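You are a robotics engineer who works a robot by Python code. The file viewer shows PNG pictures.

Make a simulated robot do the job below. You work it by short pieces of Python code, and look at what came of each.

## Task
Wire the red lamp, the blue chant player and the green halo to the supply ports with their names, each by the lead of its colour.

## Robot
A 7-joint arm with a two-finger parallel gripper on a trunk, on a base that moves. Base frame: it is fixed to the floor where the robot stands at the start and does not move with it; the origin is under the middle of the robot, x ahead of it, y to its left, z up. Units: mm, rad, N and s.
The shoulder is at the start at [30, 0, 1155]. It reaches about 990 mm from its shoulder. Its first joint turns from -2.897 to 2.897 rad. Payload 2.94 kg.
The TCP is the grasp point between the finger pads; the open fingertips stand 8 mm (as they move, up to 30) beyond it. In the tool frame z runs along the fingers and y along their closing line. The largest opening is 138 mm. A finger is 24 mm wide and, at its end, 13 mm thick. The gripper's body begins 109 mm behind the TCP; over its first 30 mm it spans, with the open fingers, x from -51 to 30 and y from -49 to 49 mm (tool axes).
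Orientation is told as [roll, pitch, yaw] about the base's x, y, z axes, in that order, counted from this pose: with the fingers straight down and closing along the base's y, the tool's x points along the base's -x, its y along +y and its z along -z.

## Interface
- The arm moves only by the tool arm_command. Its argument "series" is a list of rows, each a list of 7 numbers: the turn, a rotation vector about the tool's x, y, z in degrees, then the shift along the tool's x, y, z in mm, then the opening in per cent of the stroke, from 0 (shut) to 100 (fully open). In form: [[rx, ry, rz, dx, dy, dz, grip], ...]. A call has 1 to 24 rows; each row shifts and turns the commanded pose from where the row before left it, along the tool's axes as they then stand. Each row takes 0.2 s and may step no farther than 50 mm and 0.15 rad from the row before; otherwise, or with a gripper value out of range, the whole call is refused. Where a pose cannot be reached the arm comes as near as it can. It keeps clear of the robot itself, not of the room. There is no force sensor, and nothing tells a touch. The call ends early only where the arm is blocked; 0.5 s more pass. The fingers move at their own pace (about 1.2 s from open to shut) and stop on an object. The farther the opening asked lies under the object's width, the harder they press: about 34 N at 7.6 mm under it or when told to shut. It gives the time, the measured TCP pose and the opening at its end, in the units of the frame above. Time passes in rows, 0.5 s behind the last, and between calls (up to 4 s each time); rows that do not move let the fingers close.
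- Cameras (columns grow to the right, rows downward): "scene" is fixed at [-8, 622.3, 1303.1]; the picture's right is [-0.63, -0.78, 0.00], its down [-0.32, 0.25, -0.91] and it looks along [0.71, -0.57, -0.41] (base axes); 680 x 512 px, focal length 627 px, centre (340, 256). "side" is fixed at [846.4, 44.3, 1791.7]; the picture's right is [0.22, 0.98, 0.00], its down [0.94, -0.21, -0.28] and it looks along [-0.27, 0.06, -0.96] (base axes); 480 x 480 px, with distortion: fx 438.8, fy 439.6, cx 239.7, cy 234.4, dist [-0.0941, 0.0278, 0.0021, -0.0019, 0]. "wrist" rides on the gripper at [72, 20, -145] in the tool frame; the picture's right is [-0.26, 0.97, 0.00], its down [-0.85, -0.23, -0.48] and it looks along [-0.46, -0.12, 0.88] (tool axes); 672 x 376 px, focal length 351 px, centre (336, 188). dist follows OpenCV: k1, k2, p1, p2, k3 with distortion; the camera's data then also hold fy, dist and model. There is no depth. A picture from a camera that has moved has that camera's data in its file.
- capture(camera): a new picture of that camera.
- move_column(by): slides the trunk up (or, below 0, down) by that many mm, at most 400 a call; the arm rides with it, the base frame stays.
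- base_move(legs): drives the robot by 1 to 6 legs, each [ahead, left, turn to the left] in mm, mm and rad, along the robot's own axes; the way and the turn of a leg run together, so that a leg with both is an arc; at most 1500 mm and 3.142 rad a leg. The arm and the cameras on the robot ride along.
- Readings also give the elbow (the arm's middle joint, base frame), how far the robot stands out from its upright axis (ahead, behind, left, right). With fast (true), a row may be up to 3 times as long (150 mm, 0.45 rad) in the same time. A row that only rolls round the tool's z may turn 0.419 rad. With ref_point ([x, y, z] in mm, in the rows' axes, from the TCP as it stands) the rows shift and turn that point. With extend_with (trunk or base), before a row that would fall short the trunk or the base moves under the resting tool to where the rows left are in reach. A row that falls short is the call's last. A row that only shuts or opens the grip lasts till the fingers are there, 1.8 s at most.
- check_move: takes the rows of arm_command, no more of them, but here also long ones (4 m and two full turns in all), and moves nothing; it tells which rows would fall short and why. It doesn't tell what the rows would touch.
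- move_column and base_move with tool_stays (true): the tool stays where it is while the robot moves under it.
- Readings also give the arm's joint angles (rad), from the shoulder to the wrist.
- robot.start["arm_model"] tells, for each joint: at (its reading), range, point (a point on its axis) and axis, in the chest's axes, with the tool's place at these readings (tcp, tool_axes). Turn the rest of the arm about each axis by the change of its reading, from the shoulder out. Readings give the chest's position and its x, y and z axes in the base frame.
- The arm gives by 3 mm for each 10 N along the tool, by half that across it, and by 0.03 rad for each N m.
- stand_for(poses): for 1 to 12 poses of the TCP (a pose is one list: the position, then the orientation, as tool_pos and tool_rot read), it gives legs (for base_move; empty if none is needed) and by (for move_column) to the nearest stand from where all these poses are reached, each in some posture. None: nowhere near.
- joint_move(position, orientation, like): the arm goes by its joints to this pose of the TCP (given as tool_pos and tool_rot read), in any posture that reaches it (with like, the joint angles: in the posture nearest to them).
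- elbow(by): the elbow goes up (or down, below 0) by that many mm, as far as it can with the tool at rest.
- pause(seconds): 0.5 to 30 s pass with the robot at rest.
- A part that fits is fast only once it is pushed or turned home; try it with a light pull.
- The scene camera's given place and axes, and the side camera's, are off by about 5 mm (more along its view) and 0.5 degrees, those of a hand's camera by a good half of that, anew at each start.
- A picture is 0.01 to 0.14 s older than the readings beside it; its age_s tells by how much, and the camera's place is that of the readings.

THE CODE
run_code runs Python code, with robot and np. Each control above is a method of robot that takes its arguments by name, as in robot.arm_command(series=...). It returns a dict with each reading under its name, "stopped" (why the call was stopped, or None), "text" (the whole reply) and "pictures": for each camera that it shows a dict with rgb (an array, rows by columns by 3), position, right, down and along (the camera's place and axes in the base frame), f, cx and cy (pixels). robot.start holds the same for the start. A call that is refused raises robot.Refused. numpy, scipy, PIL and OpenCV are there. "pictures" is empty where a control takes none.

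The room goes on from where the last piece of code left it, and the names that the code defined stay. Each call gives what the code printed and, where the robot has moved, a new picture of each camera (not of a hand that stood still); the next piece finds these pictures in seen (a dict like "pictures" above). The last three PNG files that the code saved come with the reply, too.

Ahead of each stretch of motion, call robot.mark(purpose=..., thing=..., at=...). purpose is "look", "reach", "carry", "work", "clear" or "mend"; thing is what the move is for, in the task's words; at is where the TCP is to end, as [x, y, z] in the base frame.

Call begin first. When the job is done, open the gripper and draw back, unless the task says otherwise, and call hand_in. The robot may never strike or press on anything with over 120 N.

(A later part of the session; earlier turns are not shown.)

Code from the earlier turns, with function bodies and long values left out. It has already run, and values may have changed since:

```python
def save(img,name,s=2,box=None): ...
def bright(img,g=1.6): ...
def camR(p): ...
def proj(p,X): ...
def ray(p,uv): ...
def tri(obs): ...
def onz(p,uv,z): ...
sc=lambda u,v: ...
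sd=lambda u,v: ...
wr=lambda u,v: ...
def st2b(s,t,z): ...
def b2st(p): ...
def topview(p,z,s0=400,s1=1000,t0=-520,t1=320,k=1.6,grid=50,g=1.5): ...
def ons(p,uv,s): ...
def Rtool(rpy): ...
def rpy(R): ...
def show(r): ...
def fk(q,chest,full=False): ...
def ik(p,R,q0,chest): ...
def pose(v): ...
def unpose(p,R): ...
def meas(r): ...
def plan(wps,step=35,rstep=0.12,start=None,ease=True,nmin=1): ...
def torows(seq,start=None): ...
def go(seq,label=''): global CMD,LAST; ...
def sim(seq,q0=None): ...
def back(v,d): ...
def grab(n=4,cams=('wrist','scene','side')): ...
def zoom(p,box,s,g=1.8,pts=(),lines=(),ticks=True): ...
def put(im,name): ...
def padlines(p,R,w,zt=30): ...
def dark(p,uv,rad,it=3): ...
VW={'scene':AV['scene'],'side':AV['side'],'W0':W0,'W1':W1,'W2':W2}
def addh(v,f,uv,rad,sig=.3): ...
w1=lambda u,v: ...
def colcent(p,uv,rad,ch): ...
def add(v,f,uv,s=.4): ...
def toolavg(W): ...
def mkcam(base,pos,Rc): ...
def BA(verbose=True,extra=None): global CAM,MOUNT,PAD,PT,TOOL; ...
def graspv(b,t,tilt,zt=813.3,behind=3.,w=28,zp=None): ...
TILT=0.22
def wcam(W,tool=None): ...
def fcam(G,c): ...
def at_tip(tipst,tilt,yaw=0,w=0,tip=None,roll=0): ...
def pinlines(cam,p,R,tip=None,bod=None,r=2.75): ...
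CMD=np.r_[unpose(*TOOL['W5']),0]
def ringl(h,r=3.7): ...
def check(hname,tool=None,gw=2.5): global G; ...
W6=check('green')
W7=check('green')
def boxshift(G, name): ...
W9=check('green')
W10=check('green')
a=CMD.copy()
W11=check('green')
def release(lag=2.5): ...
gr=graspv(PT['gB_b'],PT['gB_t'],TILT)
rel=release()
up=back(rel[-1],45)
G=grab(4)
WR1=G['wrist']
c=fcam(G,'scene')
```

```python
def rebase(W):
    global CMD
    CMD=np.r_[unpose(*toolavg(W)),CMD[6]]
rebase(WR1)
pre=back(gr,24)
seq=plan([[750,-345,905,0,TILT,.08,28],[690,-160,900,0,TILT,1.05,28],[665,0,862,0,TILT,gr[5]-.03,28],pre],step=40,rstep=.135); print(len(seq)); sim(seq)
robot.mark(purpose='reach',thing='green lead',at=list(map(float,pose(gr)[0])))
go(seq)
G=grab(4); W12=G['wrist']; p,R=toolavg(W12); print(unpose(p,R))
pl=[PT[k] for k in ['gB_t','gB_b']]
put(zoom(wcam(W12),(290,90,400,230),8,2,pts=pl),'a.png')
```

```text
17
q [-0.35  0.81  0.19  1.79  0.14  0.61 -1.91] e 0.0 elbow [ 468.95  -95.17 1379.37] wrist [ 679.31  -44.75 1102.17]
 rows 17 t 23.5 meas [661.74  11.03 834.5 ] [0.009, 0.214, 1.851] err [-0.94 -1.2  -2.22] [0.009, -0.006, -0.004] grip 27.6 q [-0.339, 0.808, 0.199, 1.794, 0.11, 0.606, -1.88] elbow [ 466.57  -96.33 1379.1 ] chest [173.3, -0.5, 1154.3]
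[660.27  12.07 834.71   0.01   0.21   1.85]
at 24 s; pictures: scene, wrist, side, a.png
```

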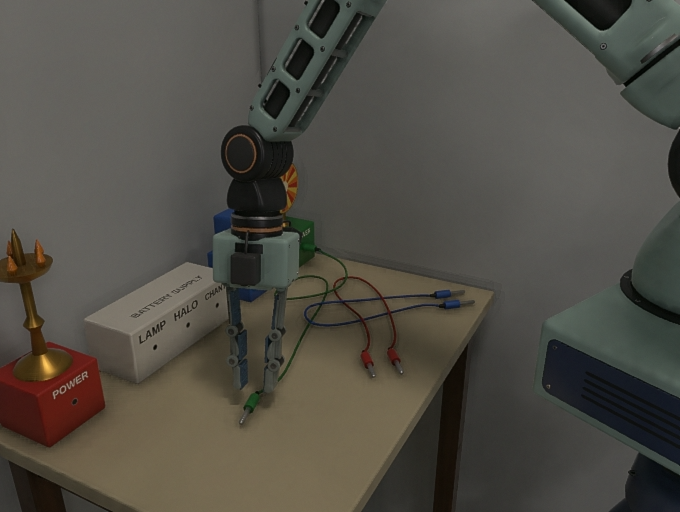

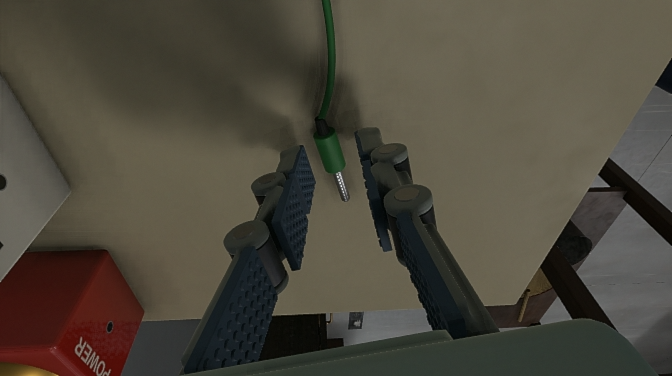

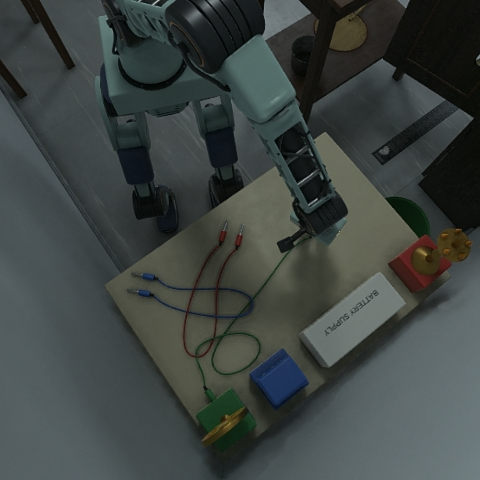

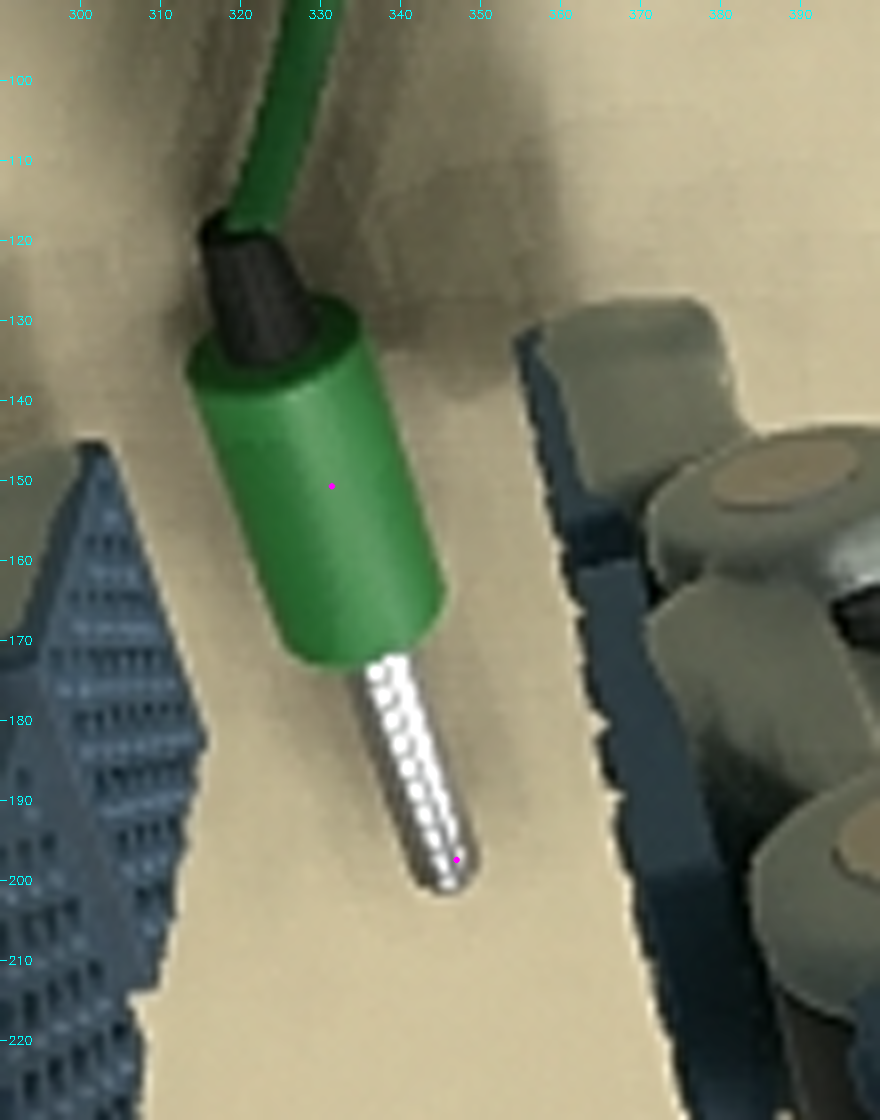

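```python
VW['W12']=W12
add('W12','gB_t',(345.75,197.5),.5); add('W12','gB_b',(329.9,150.2),.6); addh('W12','h_red',(110,327),8,.5)
BA(('h_','gB')); 
TIP=np.array([-42.6,0,37.5]); BOD=np.array([-3.29,0,28.57])
p,R=TOOL['W3']; TIP=R.T@(PT['gA_t']-p); BOD=R.T@(PT['gA_b']-p); print(TIP,BOD,unpose(p,R))
ZG=unpose(p,R)[2]; ZP=np.mean([PT[k][2] for k in ('gA_b','gB_b','rA_b','rB_b')]); print(ZG,ZP)
CMD=np.r_[unpose(*TOOL['W12']),28]
gr=graspv(PT['gB_b'],PT['gB_t'],TILT,zt=ZG); print(CMD,gr)
robot.mark(purpose='reach',thing='green lead',at=list(map(float,pose(gr)[0])))
go(plan([gr],step=12))
G=grab(4); W13=G['wrist']; p,R=toolavg(W13); print(unpose(p,R))
def pluglines(cam,tip,bod,rb=7.):
    d=(tip-bod)/np.linalg.norm(tip-bod); e1=np.cross(d,[0,0,1.]); e1/=np.linalg.norm(e1); e2=np.cross(d,e1); L=[]
    for a in (-13,13):
        c=[bod+d*a+rb*(np.cos(t)*e1+np.sin(t)*e2) for t in np.linspace(0,2*np.pi,21)]; L+=list(zip(c[:-1],c[1:]))
    return L+pinlines(cam,np.zeros(3),np.eye(3),tip,bod)
c=wcam(W13,(p,R))
put(np.hstack([zoom(c,(305,120,375,230),9,2),zoom(c,(305,120,375,230),9,2,lines=pluglines(c,p+R@TIP,p+R@BOD))]),'a.png')
```

```text
W12 h_red [110 327] [109.87 327.13]
cost 28.07812560684917 scene [  6.73  -3.62 -10.91  -1.35   0.07   4.76] side [ 0.44  0.69  1.98  0.69 -1.16 -3.56] 
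mount [ 1.97  1.22 -2.99 -2.55  0.12  1.32] [0.45 0.38 1.69 1.56 1.65 1.62] pad [11.97 14.48 29.66]
gB_b [658.97  25.86 786.33] [0.46 0.48 1.89]
gB_t [647.7   64.5  786.18] [0.54 0.55 1.92]
h_CHANT [ 824.96 -119.51  818.97] [0.73 0.65 1.88]
h_HALO [824.75 -49.45 819.03] [0.62 0.63 1.88]
h_LAMP [824.82  20.39 818.92] [0.54 0.66 1.86]
h_blue [ 825.41 -254.62  818.98] [0.51 0.67 1.87]
h_green [ 825.89 -389.74  818.96] [0.81 0.52 1.89]
h_red [824.46 160.45 818.96] [0.63 0.79 1.85]
big []
view corr {'W5': [-0.3, 0.2, 0.0, -0.1, 0.0, -0.5], 'W6': [0.1, 0.0, -0.0, -0.1, -0.0, 0.2], 'W7': [0.2, -0.2, -0.0, 0.2, -0.0, 0.3], 'W12': [-0.5, -0.1, 0.2, 0.1, -0.2, -0.5]}
[-42.63  -0.22  37.53] [-3.32  0.01 28.62] [699.55  28.17 813.43   0.     0.22   1.87]
813.4257668821355 786.2968746998758
[659.77  12.19 834.88   0.01   0.22   1.85  28.  ] [661.51  17.16 813.43   0.     0.22   1.85  28.  ]
 rows 4 t 24.6 meas [662.85  15.79 814.9 ] [-0.002, 0.218, 1.861] err [ 1.34 -1.38  1.47] [-0.002, -0.002, 0.006] grip 27.6 q [-0.34, 0.859, 0.206, 1.78, 0.105, 0.562, -1.887] elbow [ 479.35  -98.56 1365.7 ] chest [172.8, -0.5, 1153.8]
[662.76  16.61 814.27  -0.     0.22   1.86]
at 25 s; pictures: scene, wrist, side, a.png
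```

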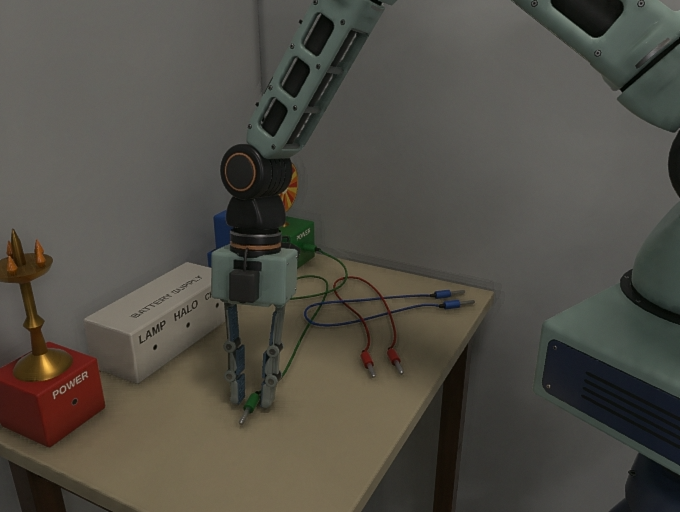

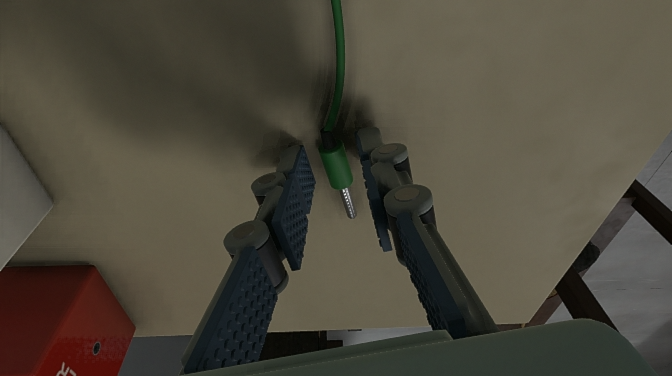

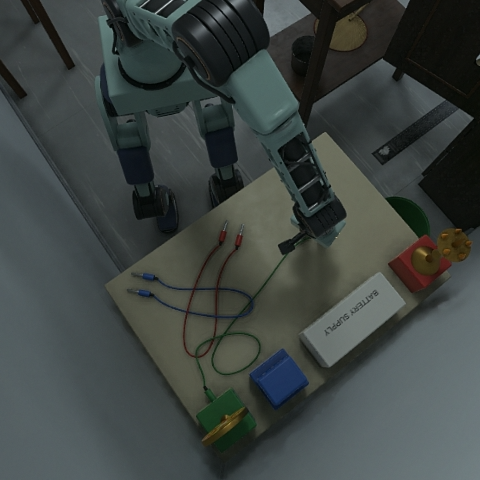

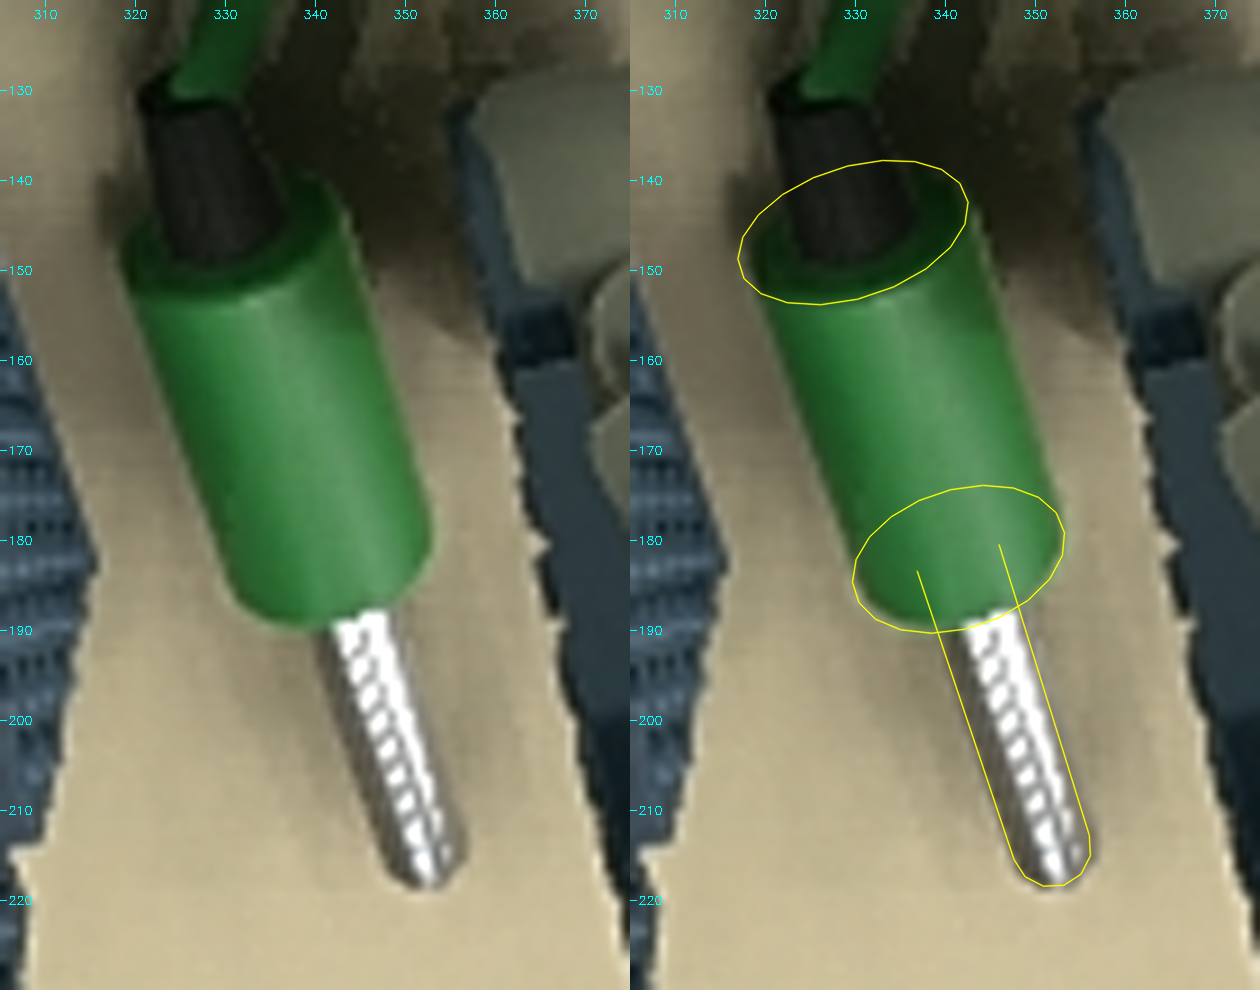

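```python
VW['W13']=W13
add('W13','gB_t',(352.2,214),.5); add('W13','gB_b',(336.5,164.1),.6); addh('W13','h_red',(97,348),9,.5)
BA(('h_H','gB'))
def intool(view,k):
    p,R=TOOL[view]; t=R.T@(PT[k+'_t']-p); b=R.T@(PT[k+'_b']-p); print('in tool',t,b,unpose(p,R)); t[1]=0;b[1]=0; return t,b
TIP,BOD=intool('W13','gB')
CMD=np.r_[unpose(*TOOL['W13']),0]
robot.mark(purpose='reach',thing='green lead',at=list(map(float,pose(CMD)[0])))
r=go([CMD.copy()])
assert 12<r['grip_width']<16
H={k[2:]:b2st(v) for k,v in PT.items() if k.startswith('h_')}
pre=at_tip(H['HALO']+[-22,7,2],TILT); print(pre)
seq=plan([CMD+[4,-8,32,0,0,-.12,0],[700,-30,860,0,TILT,.9,0],[738,-41,853,0,TILT,.15,0],pre],step=30,rstep=.135); print(len(seq)); sim(seq)
robot.mark(purpose='carry',thing='green lead',at=list(map(float,pose(pre)[0])))
r=go(seq)
W14=check('HALO')
```

```text
W13 h_red [ 97 348] [ 96.62 348.29]
cost 28.956886263376067 scene [  7.04  -3.46 -10.96  -1.29  -0.16   4.61] side [ 0.44  0.72  1.84  0.75 -1.25 -3.76] 
mount [ 1.95  1.21 -2.88 -2.51  0.02  1.16] [0.45 0.38 1.68 1.55 1.65 1.59] pad [11.96 14.47 29.74]
gB_b [659.14  25.85 786.28] [0.42 0.46 1.88]
gB_t [647.91  64.55 786.21] [0.49 0.52 1.89]
h_HALO [824.87 -49.47 818.99] [0.61 0.62 1.87]
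big []
view corr {'W6': [0.1, 0.0, 0.0, -0.1, -0.0, 0.2], 'W7': [0.3, -0.2, -0.0, 0.1, -0.0, 0.3], 'W12': [-0.3, -0.0, 0.2, 0.2, -0.2, -0.3], 'W13': [-0.5, -0.1, -0.1, -0.3, 0.1, -0.4]}
in tool [-42.82   0.07  38.06] [-3.49  0.4  29.3 ] [662.29  16.65 814.14  -0.     0.22   1.86]
 rows 1 t 25.6 meas [662.89  15.88 814.9 ] [0.001, 0.225, 1.862] err [ 0.6  -0.77  0.76] [0.002, 0.008, 0.001] grip 14.0 q [-0.332, 0.862, 0.213, 1.777, 0.108, 0.567, -1.894] elbow [ 483.01  -99.18 1365.5 ] chest [172.8, -0.5, 1153.8]
[752.78 -42.47 848.79   0.     0.22   0.     0.  ]
16
q [-0.78  0.84 -0.39  1.74  0.61  0.46 -0.4 ] e 0.0 elbow [ 459.36    9.58 1371.41] wrist [ 693.43  -42.45 1114.24]
 rows 16 t 29.3 meas [752.83 -42.43 847.6 ] [0.005, 0.225, -0.001] err [ 0.05  0.04 -1.19] [0.005, 0.005, -0.001] grip 14.0 q [-0.778, 0.838, -0.386, 1.745, 0.639, 0.445, -0.429] elbow [ 459.69    6.86 1373.7 ] chest [173.2, -1.6, 1154.6]
tool [752.85 -42.89 848.2    0.01   0.23  -0.  ] tip-hole [-21.8    6.77   1.66]
at 29 s; pictures: scene, wrist, side, a.png, b.png
```

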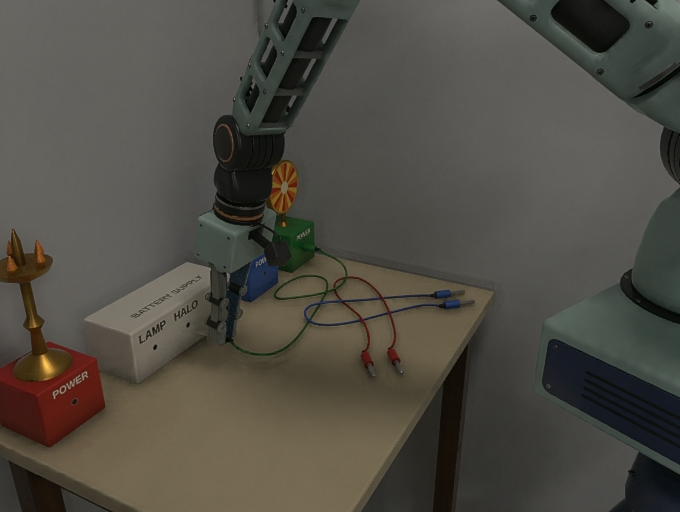

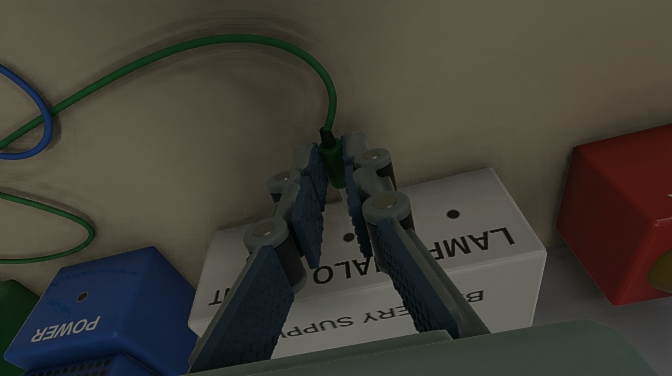

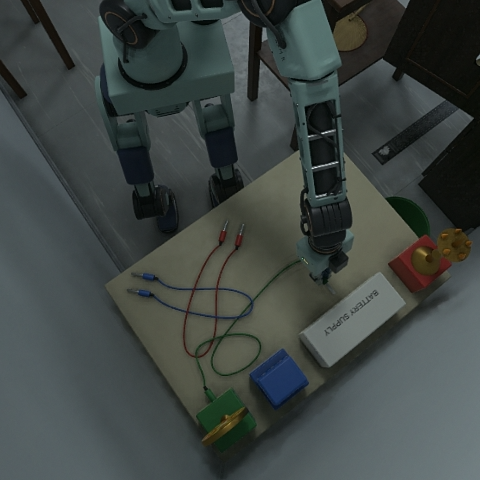

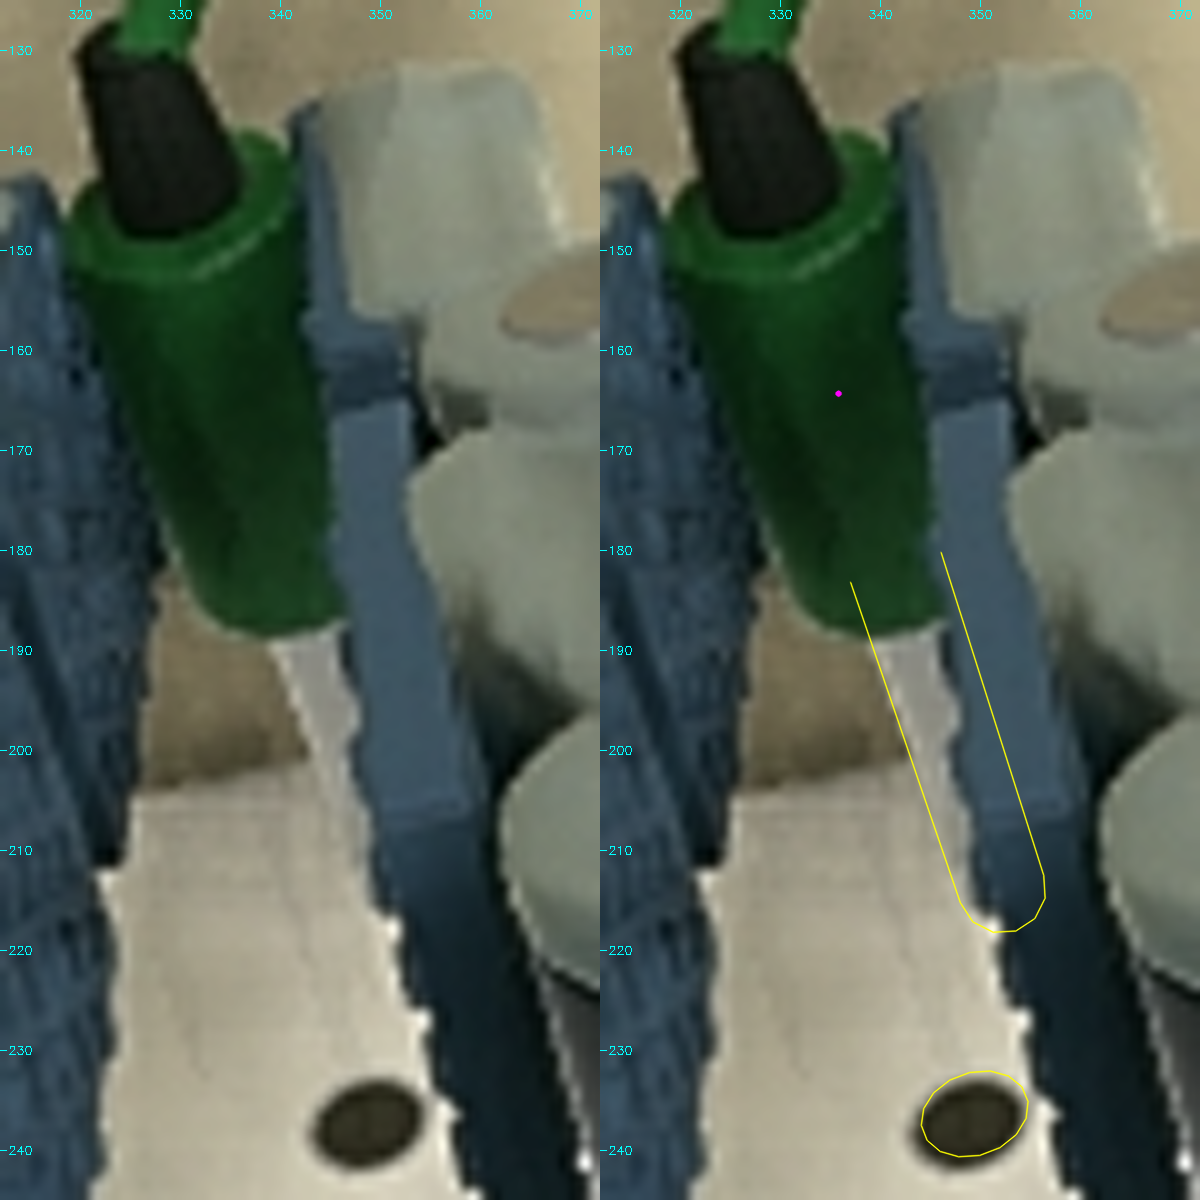

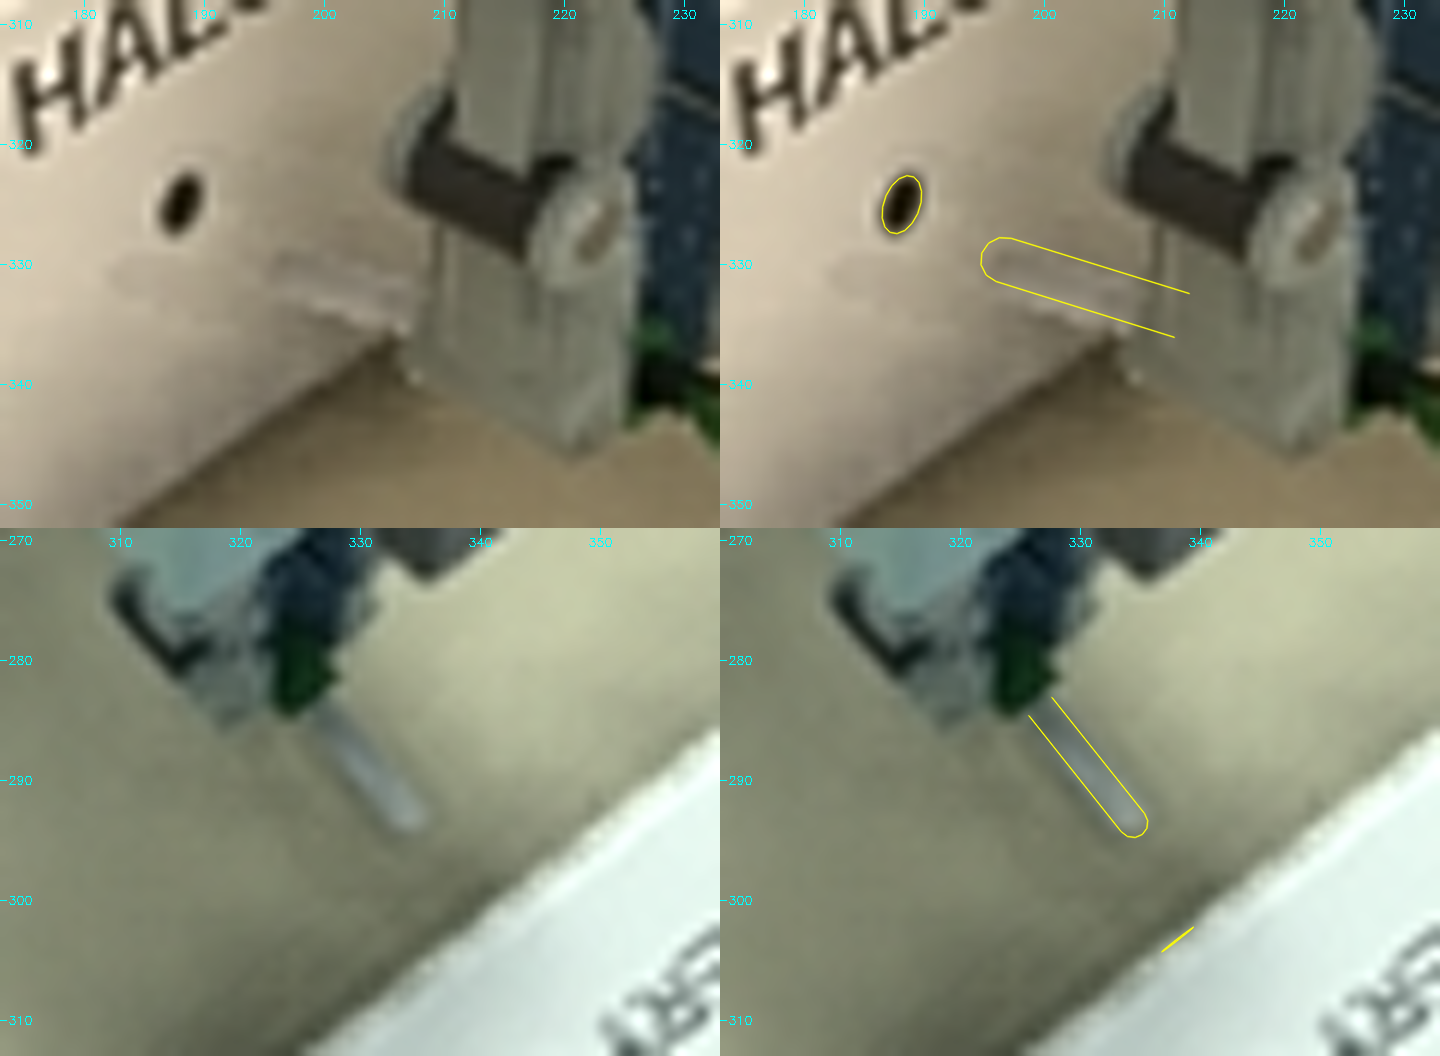

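```python
VW['W14']=W14
for h,rad in (('h_HALO',7),('h_LAMP',9),('h_blue',7)): addh('W14',h,proj(wcam(W14),PT[h]),rad)
BA('h_')
TIP,BOD=intool('W13','gB')
W14=check('HALO',TOOL['W14'])
```

```text
W14 h_HALO [349.46 236.35] [348.87 237.5 ]
W14 h_LAMP [453.79 213.06] [453.22 214.31]
W14 h_blue [ 82.09 296.39] [ 82.42 296.79]
cost 29.852614547602062 scene [ 7.28 -3.48 -9.74 -1.03 -0.44  4.27] side [ 0.56  0.64  2.63  0.74 -1.17 -4.21] 
mount [ 2.04  1.29 -3.89 -2.32  0.42  0.88] [0.43 0.37 1.52 1.53 1.6  1.27] pad [11.98 14.48 28.82]
h_CHANT [ 825.16 -119.88  819.89] [0.67 0.55 1.69]
h_HALO [825.07 -49.92 819.94] [0.5  0.48 1.69]
h_LAMP [825.16  20.01 819.84] [0.42 0.53 1.67]
h_blue [ 825.3  -254.63  819.89] [0.43 0.53 1.66]
h_green [ 825.69 -389.79  819.89] [0.72 0.48 1.69]
h_red [824.9  160.1  819.91] [0.5  0.68 1.67]
big []
view corr {'W7': [0.3, -0.2, -0.0, 0.1, -0.0, 0.3], 'W12': [-0.3, -0.0, 0.2, 0.2, -0.2, -0.3], 'W13': [-0.4, -0.1, -0.1, -0.3, 0.1, -0.4], 'W14': [-0.3, 0.0, -0.2, 0.3, 0.2, -0.2]}
in tool [-42.77   0.04  37.09] [-3.43  0.38 28.35] [662.33  16.64 814.14  -0.     0.22   1.86]
tool [752.56 -42.72 848.02   0.01   0.22  -0.  ] tip-hole [-22.54   7.37   1.46]
at 29 s; pictures: a.png, b.png
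```

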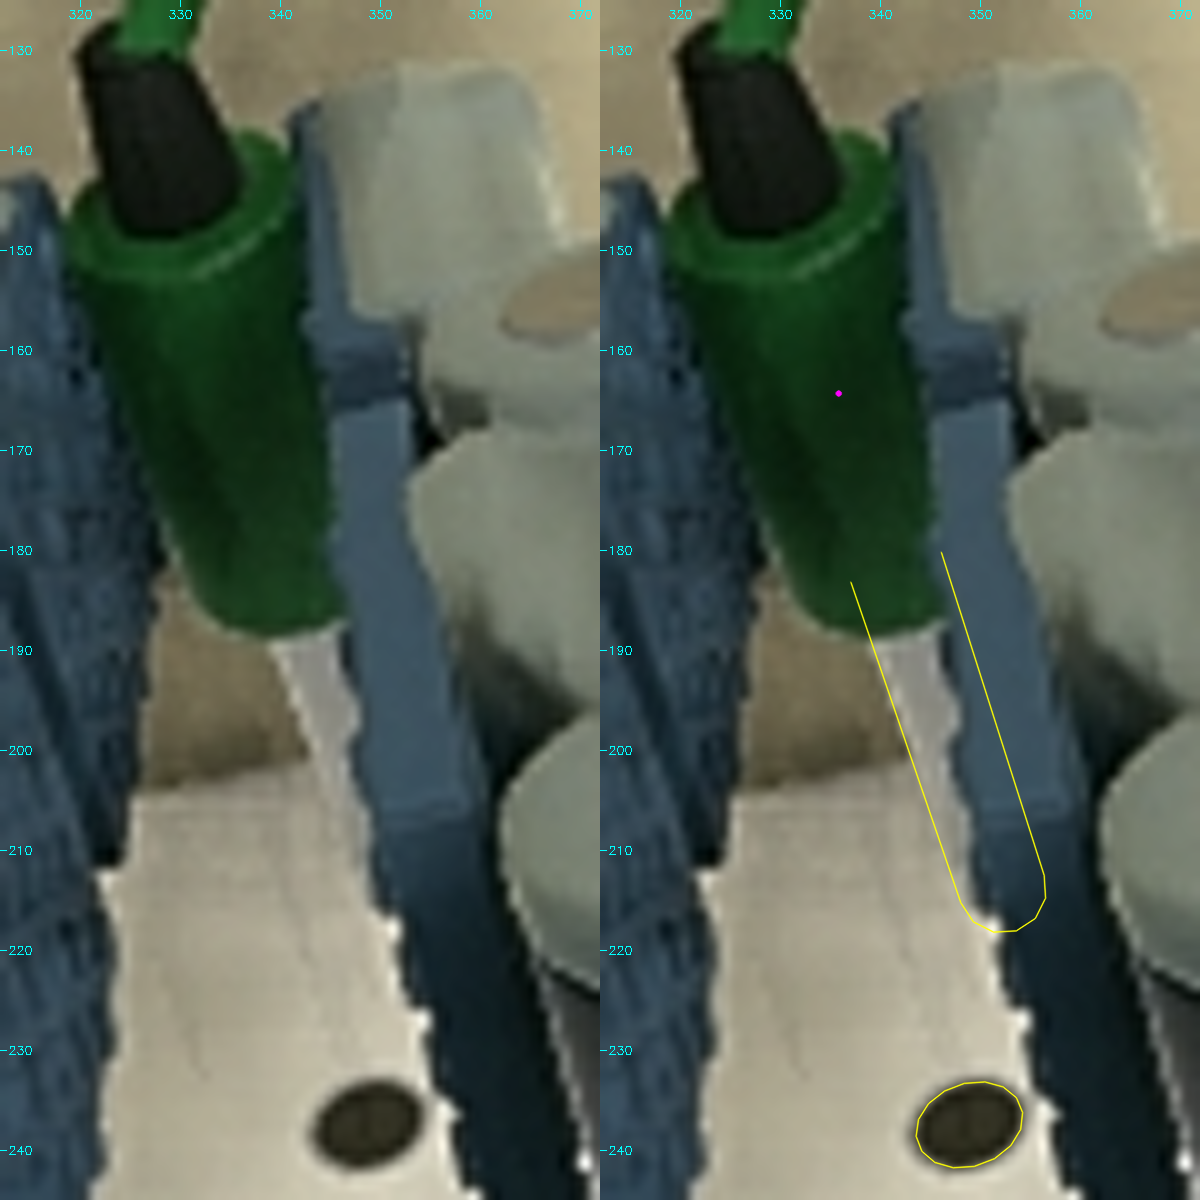

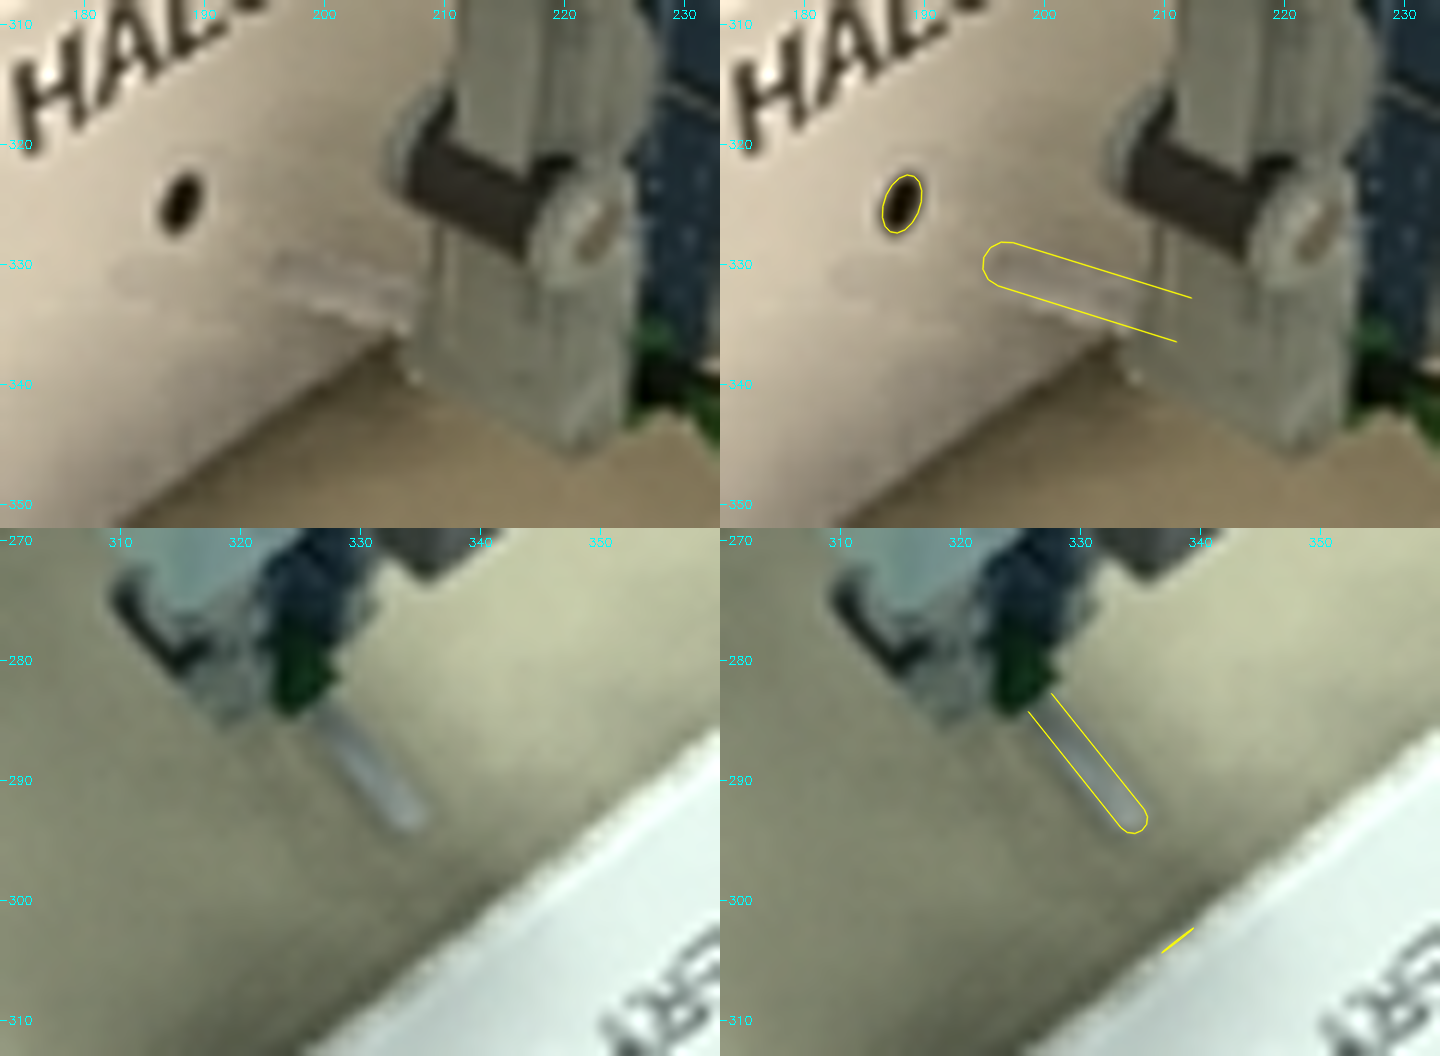

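```python
H={k[2:]:b2st(v) for k,v in PT.items() if k.startswith('h_')}
CMD=np.r_[unpose(*TOOL['W14']),0]
def enter(h,dz=0.,dt=0.,tilt=None,end=8,yaw=0):
    tilt=TILT if tilt is None else tilt
    f=lambda d:at_tip(H[h]+[d,dt,dz],tilt,yaw)
    mid=f(-12); s0=CMD.copy()
    return [s0+(mid-s0)*.55,mid,f(-8),f(-4),f(0),f(4),f(end)]
seq=enter('HALO',.6,-.4)
robot.mark(purpose='work',thing='green lead',at=list(map(float,pose(at_tip(H['HALO']+[27.5,0,0],TILT))[0])))
go(seq)
W15=check('HALO'); print(boxshift(G,'sup'))
```

```text
rows 7 t 31.3 meas [783.96 -50.64 846.8 ] [0.004, 0.214, 0.001] err [ 0.73 -0.32 -0.6 ] [0.004, -0.006, 0.001] grip 14.0 q [-0.756, 0.902, -0.405, 1.609, 0.613, 0.529, -0.398] elbow [ 474.4     5.53 1352.4 ] chest [173.1, -1.5, 1154.6]
tool [783.03 -51.   846.59   0.     0.21   0.  ] tip-hole [ 7.65 -0.88 -0.49]
[0.05 0.09 1.  ]
at 31 s; pictures: scene, wrist, side, a.png, b.png
```

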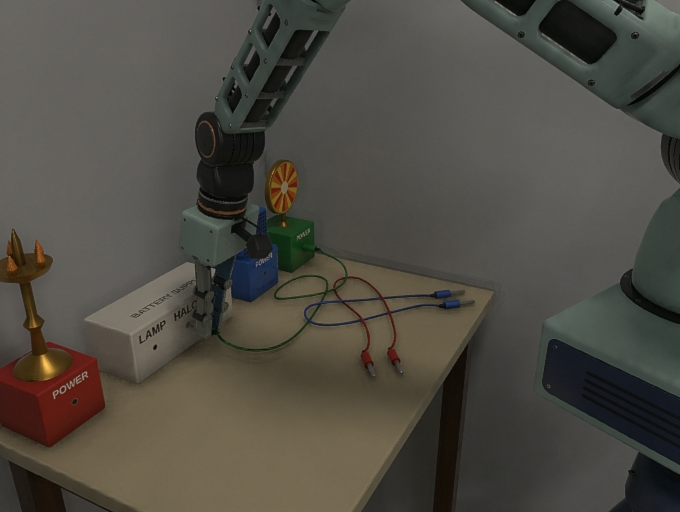

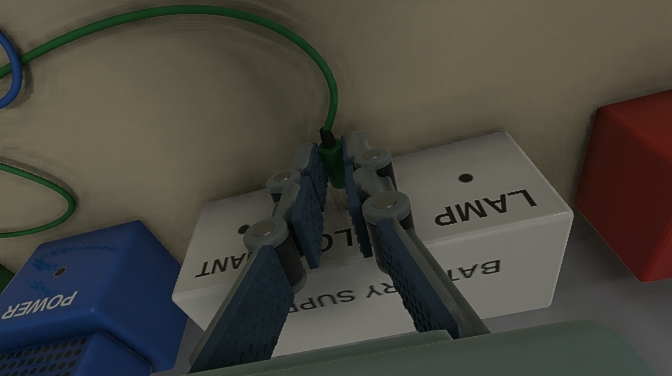

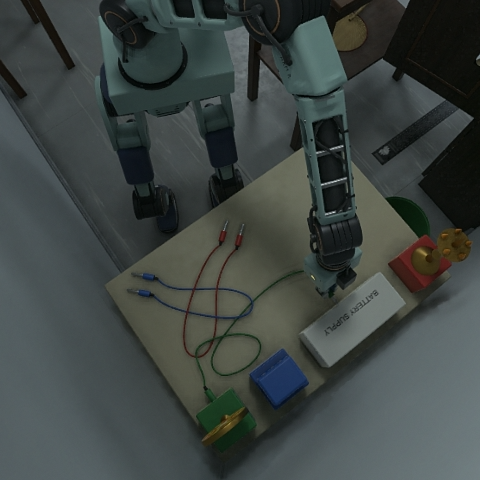

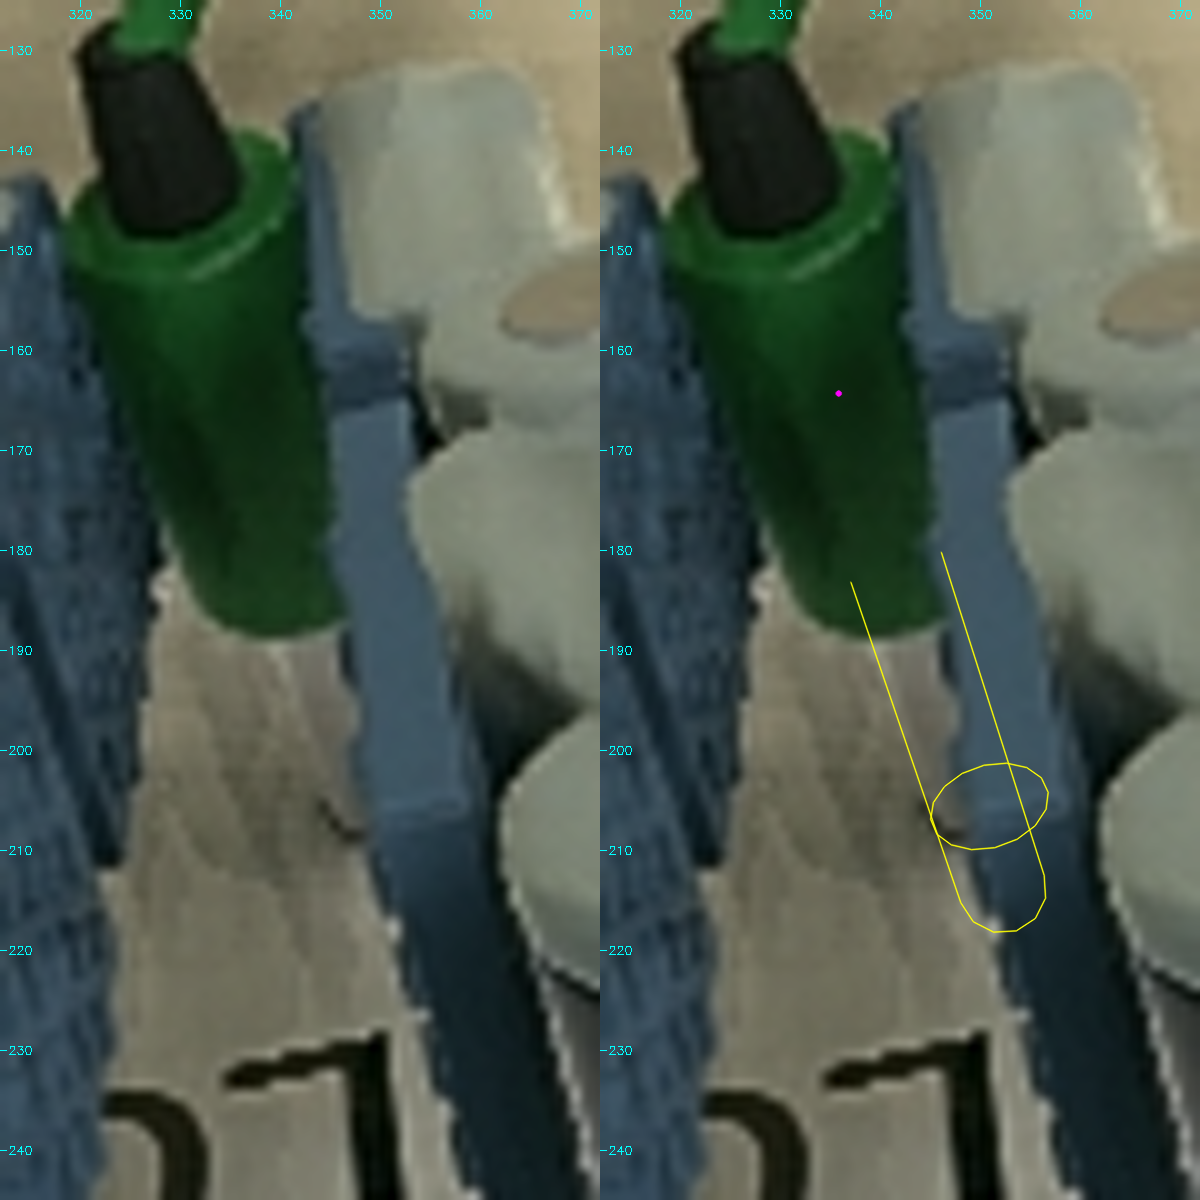

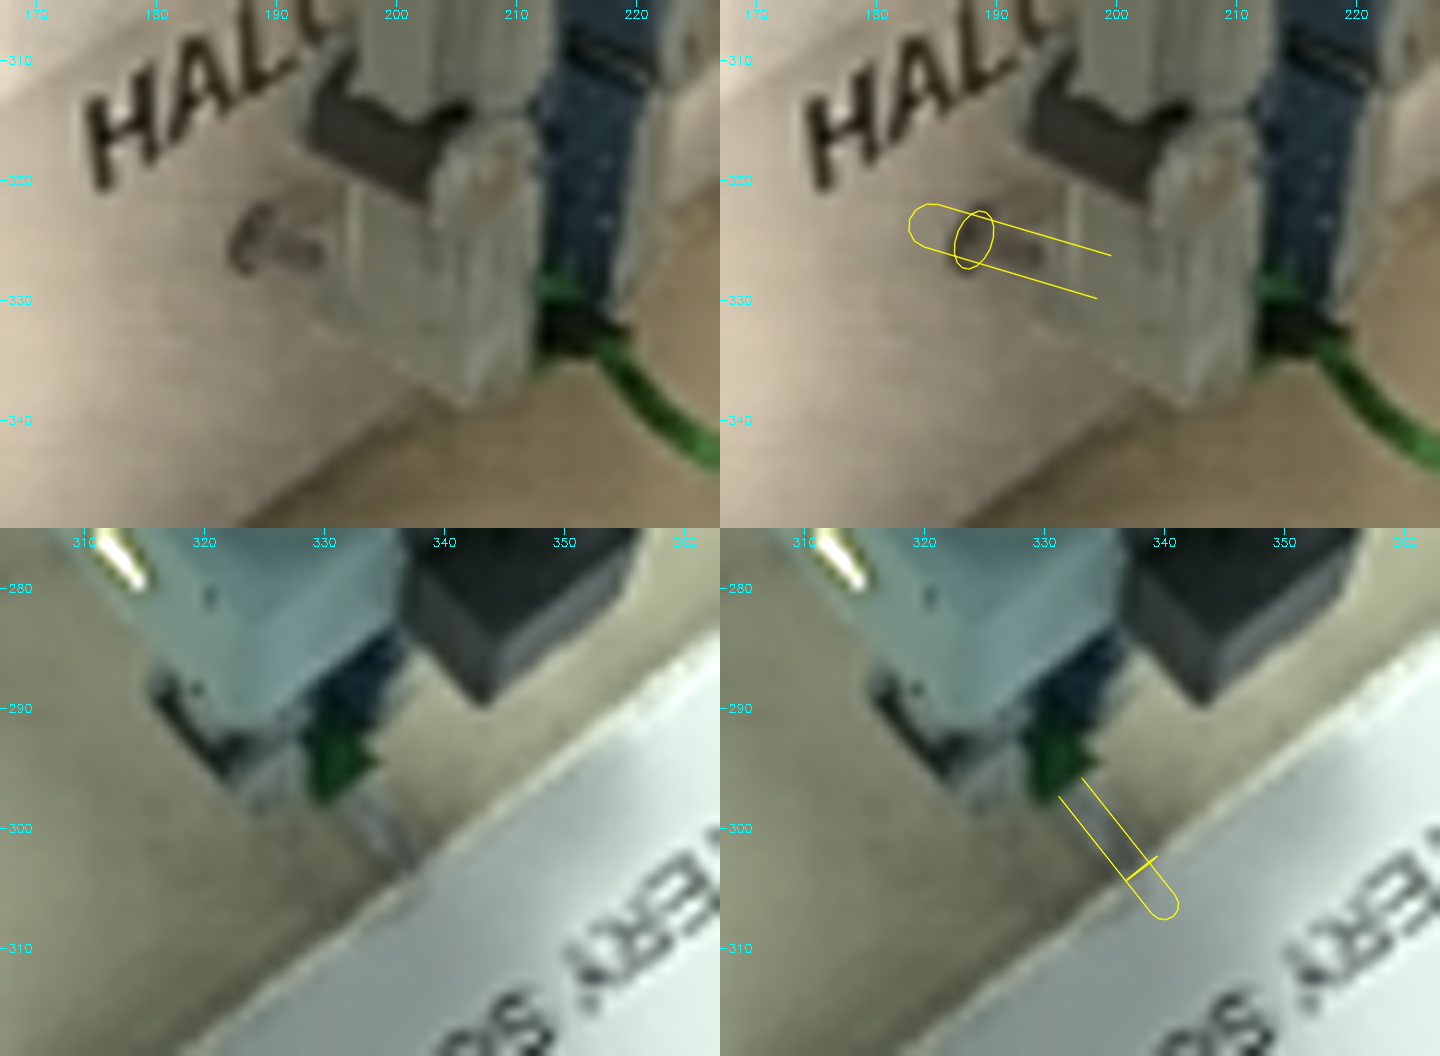

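```python
def press(tot=27.5):
    a=CMD.copy(); return go([a+[d,0,0,0,0,0,0] for d in np.array([5,10,14.5,19,22.5,25.5,27.5])*tot/27.5])
press()
W16=check('HALO'); print(boxshift(G,'sup'))
```

```text
rows 7 t 33.1 meas [803.93 -50.68 847.4 ] [0.004, 0.197, 0.001] err [-6.8  -0.36 -0.  ] [0.004, -0.023, 0.001] grip 14.0 q [-0.747, 0.962, -0.424, 1.491, 0.59, 0.611, -0.354] elbow [ 486.3     7.51 1337.  ] chest [172.2, -0.9, 1154.9]
tool [804.04 -50.22 846.89   0.     0.2    0.  ] tip-hole [28.19 -0.14 -1.03]
[0.31 0.05 0.96]
at 33 s; pictures: scene, wrist, side, a.png, b.png
```

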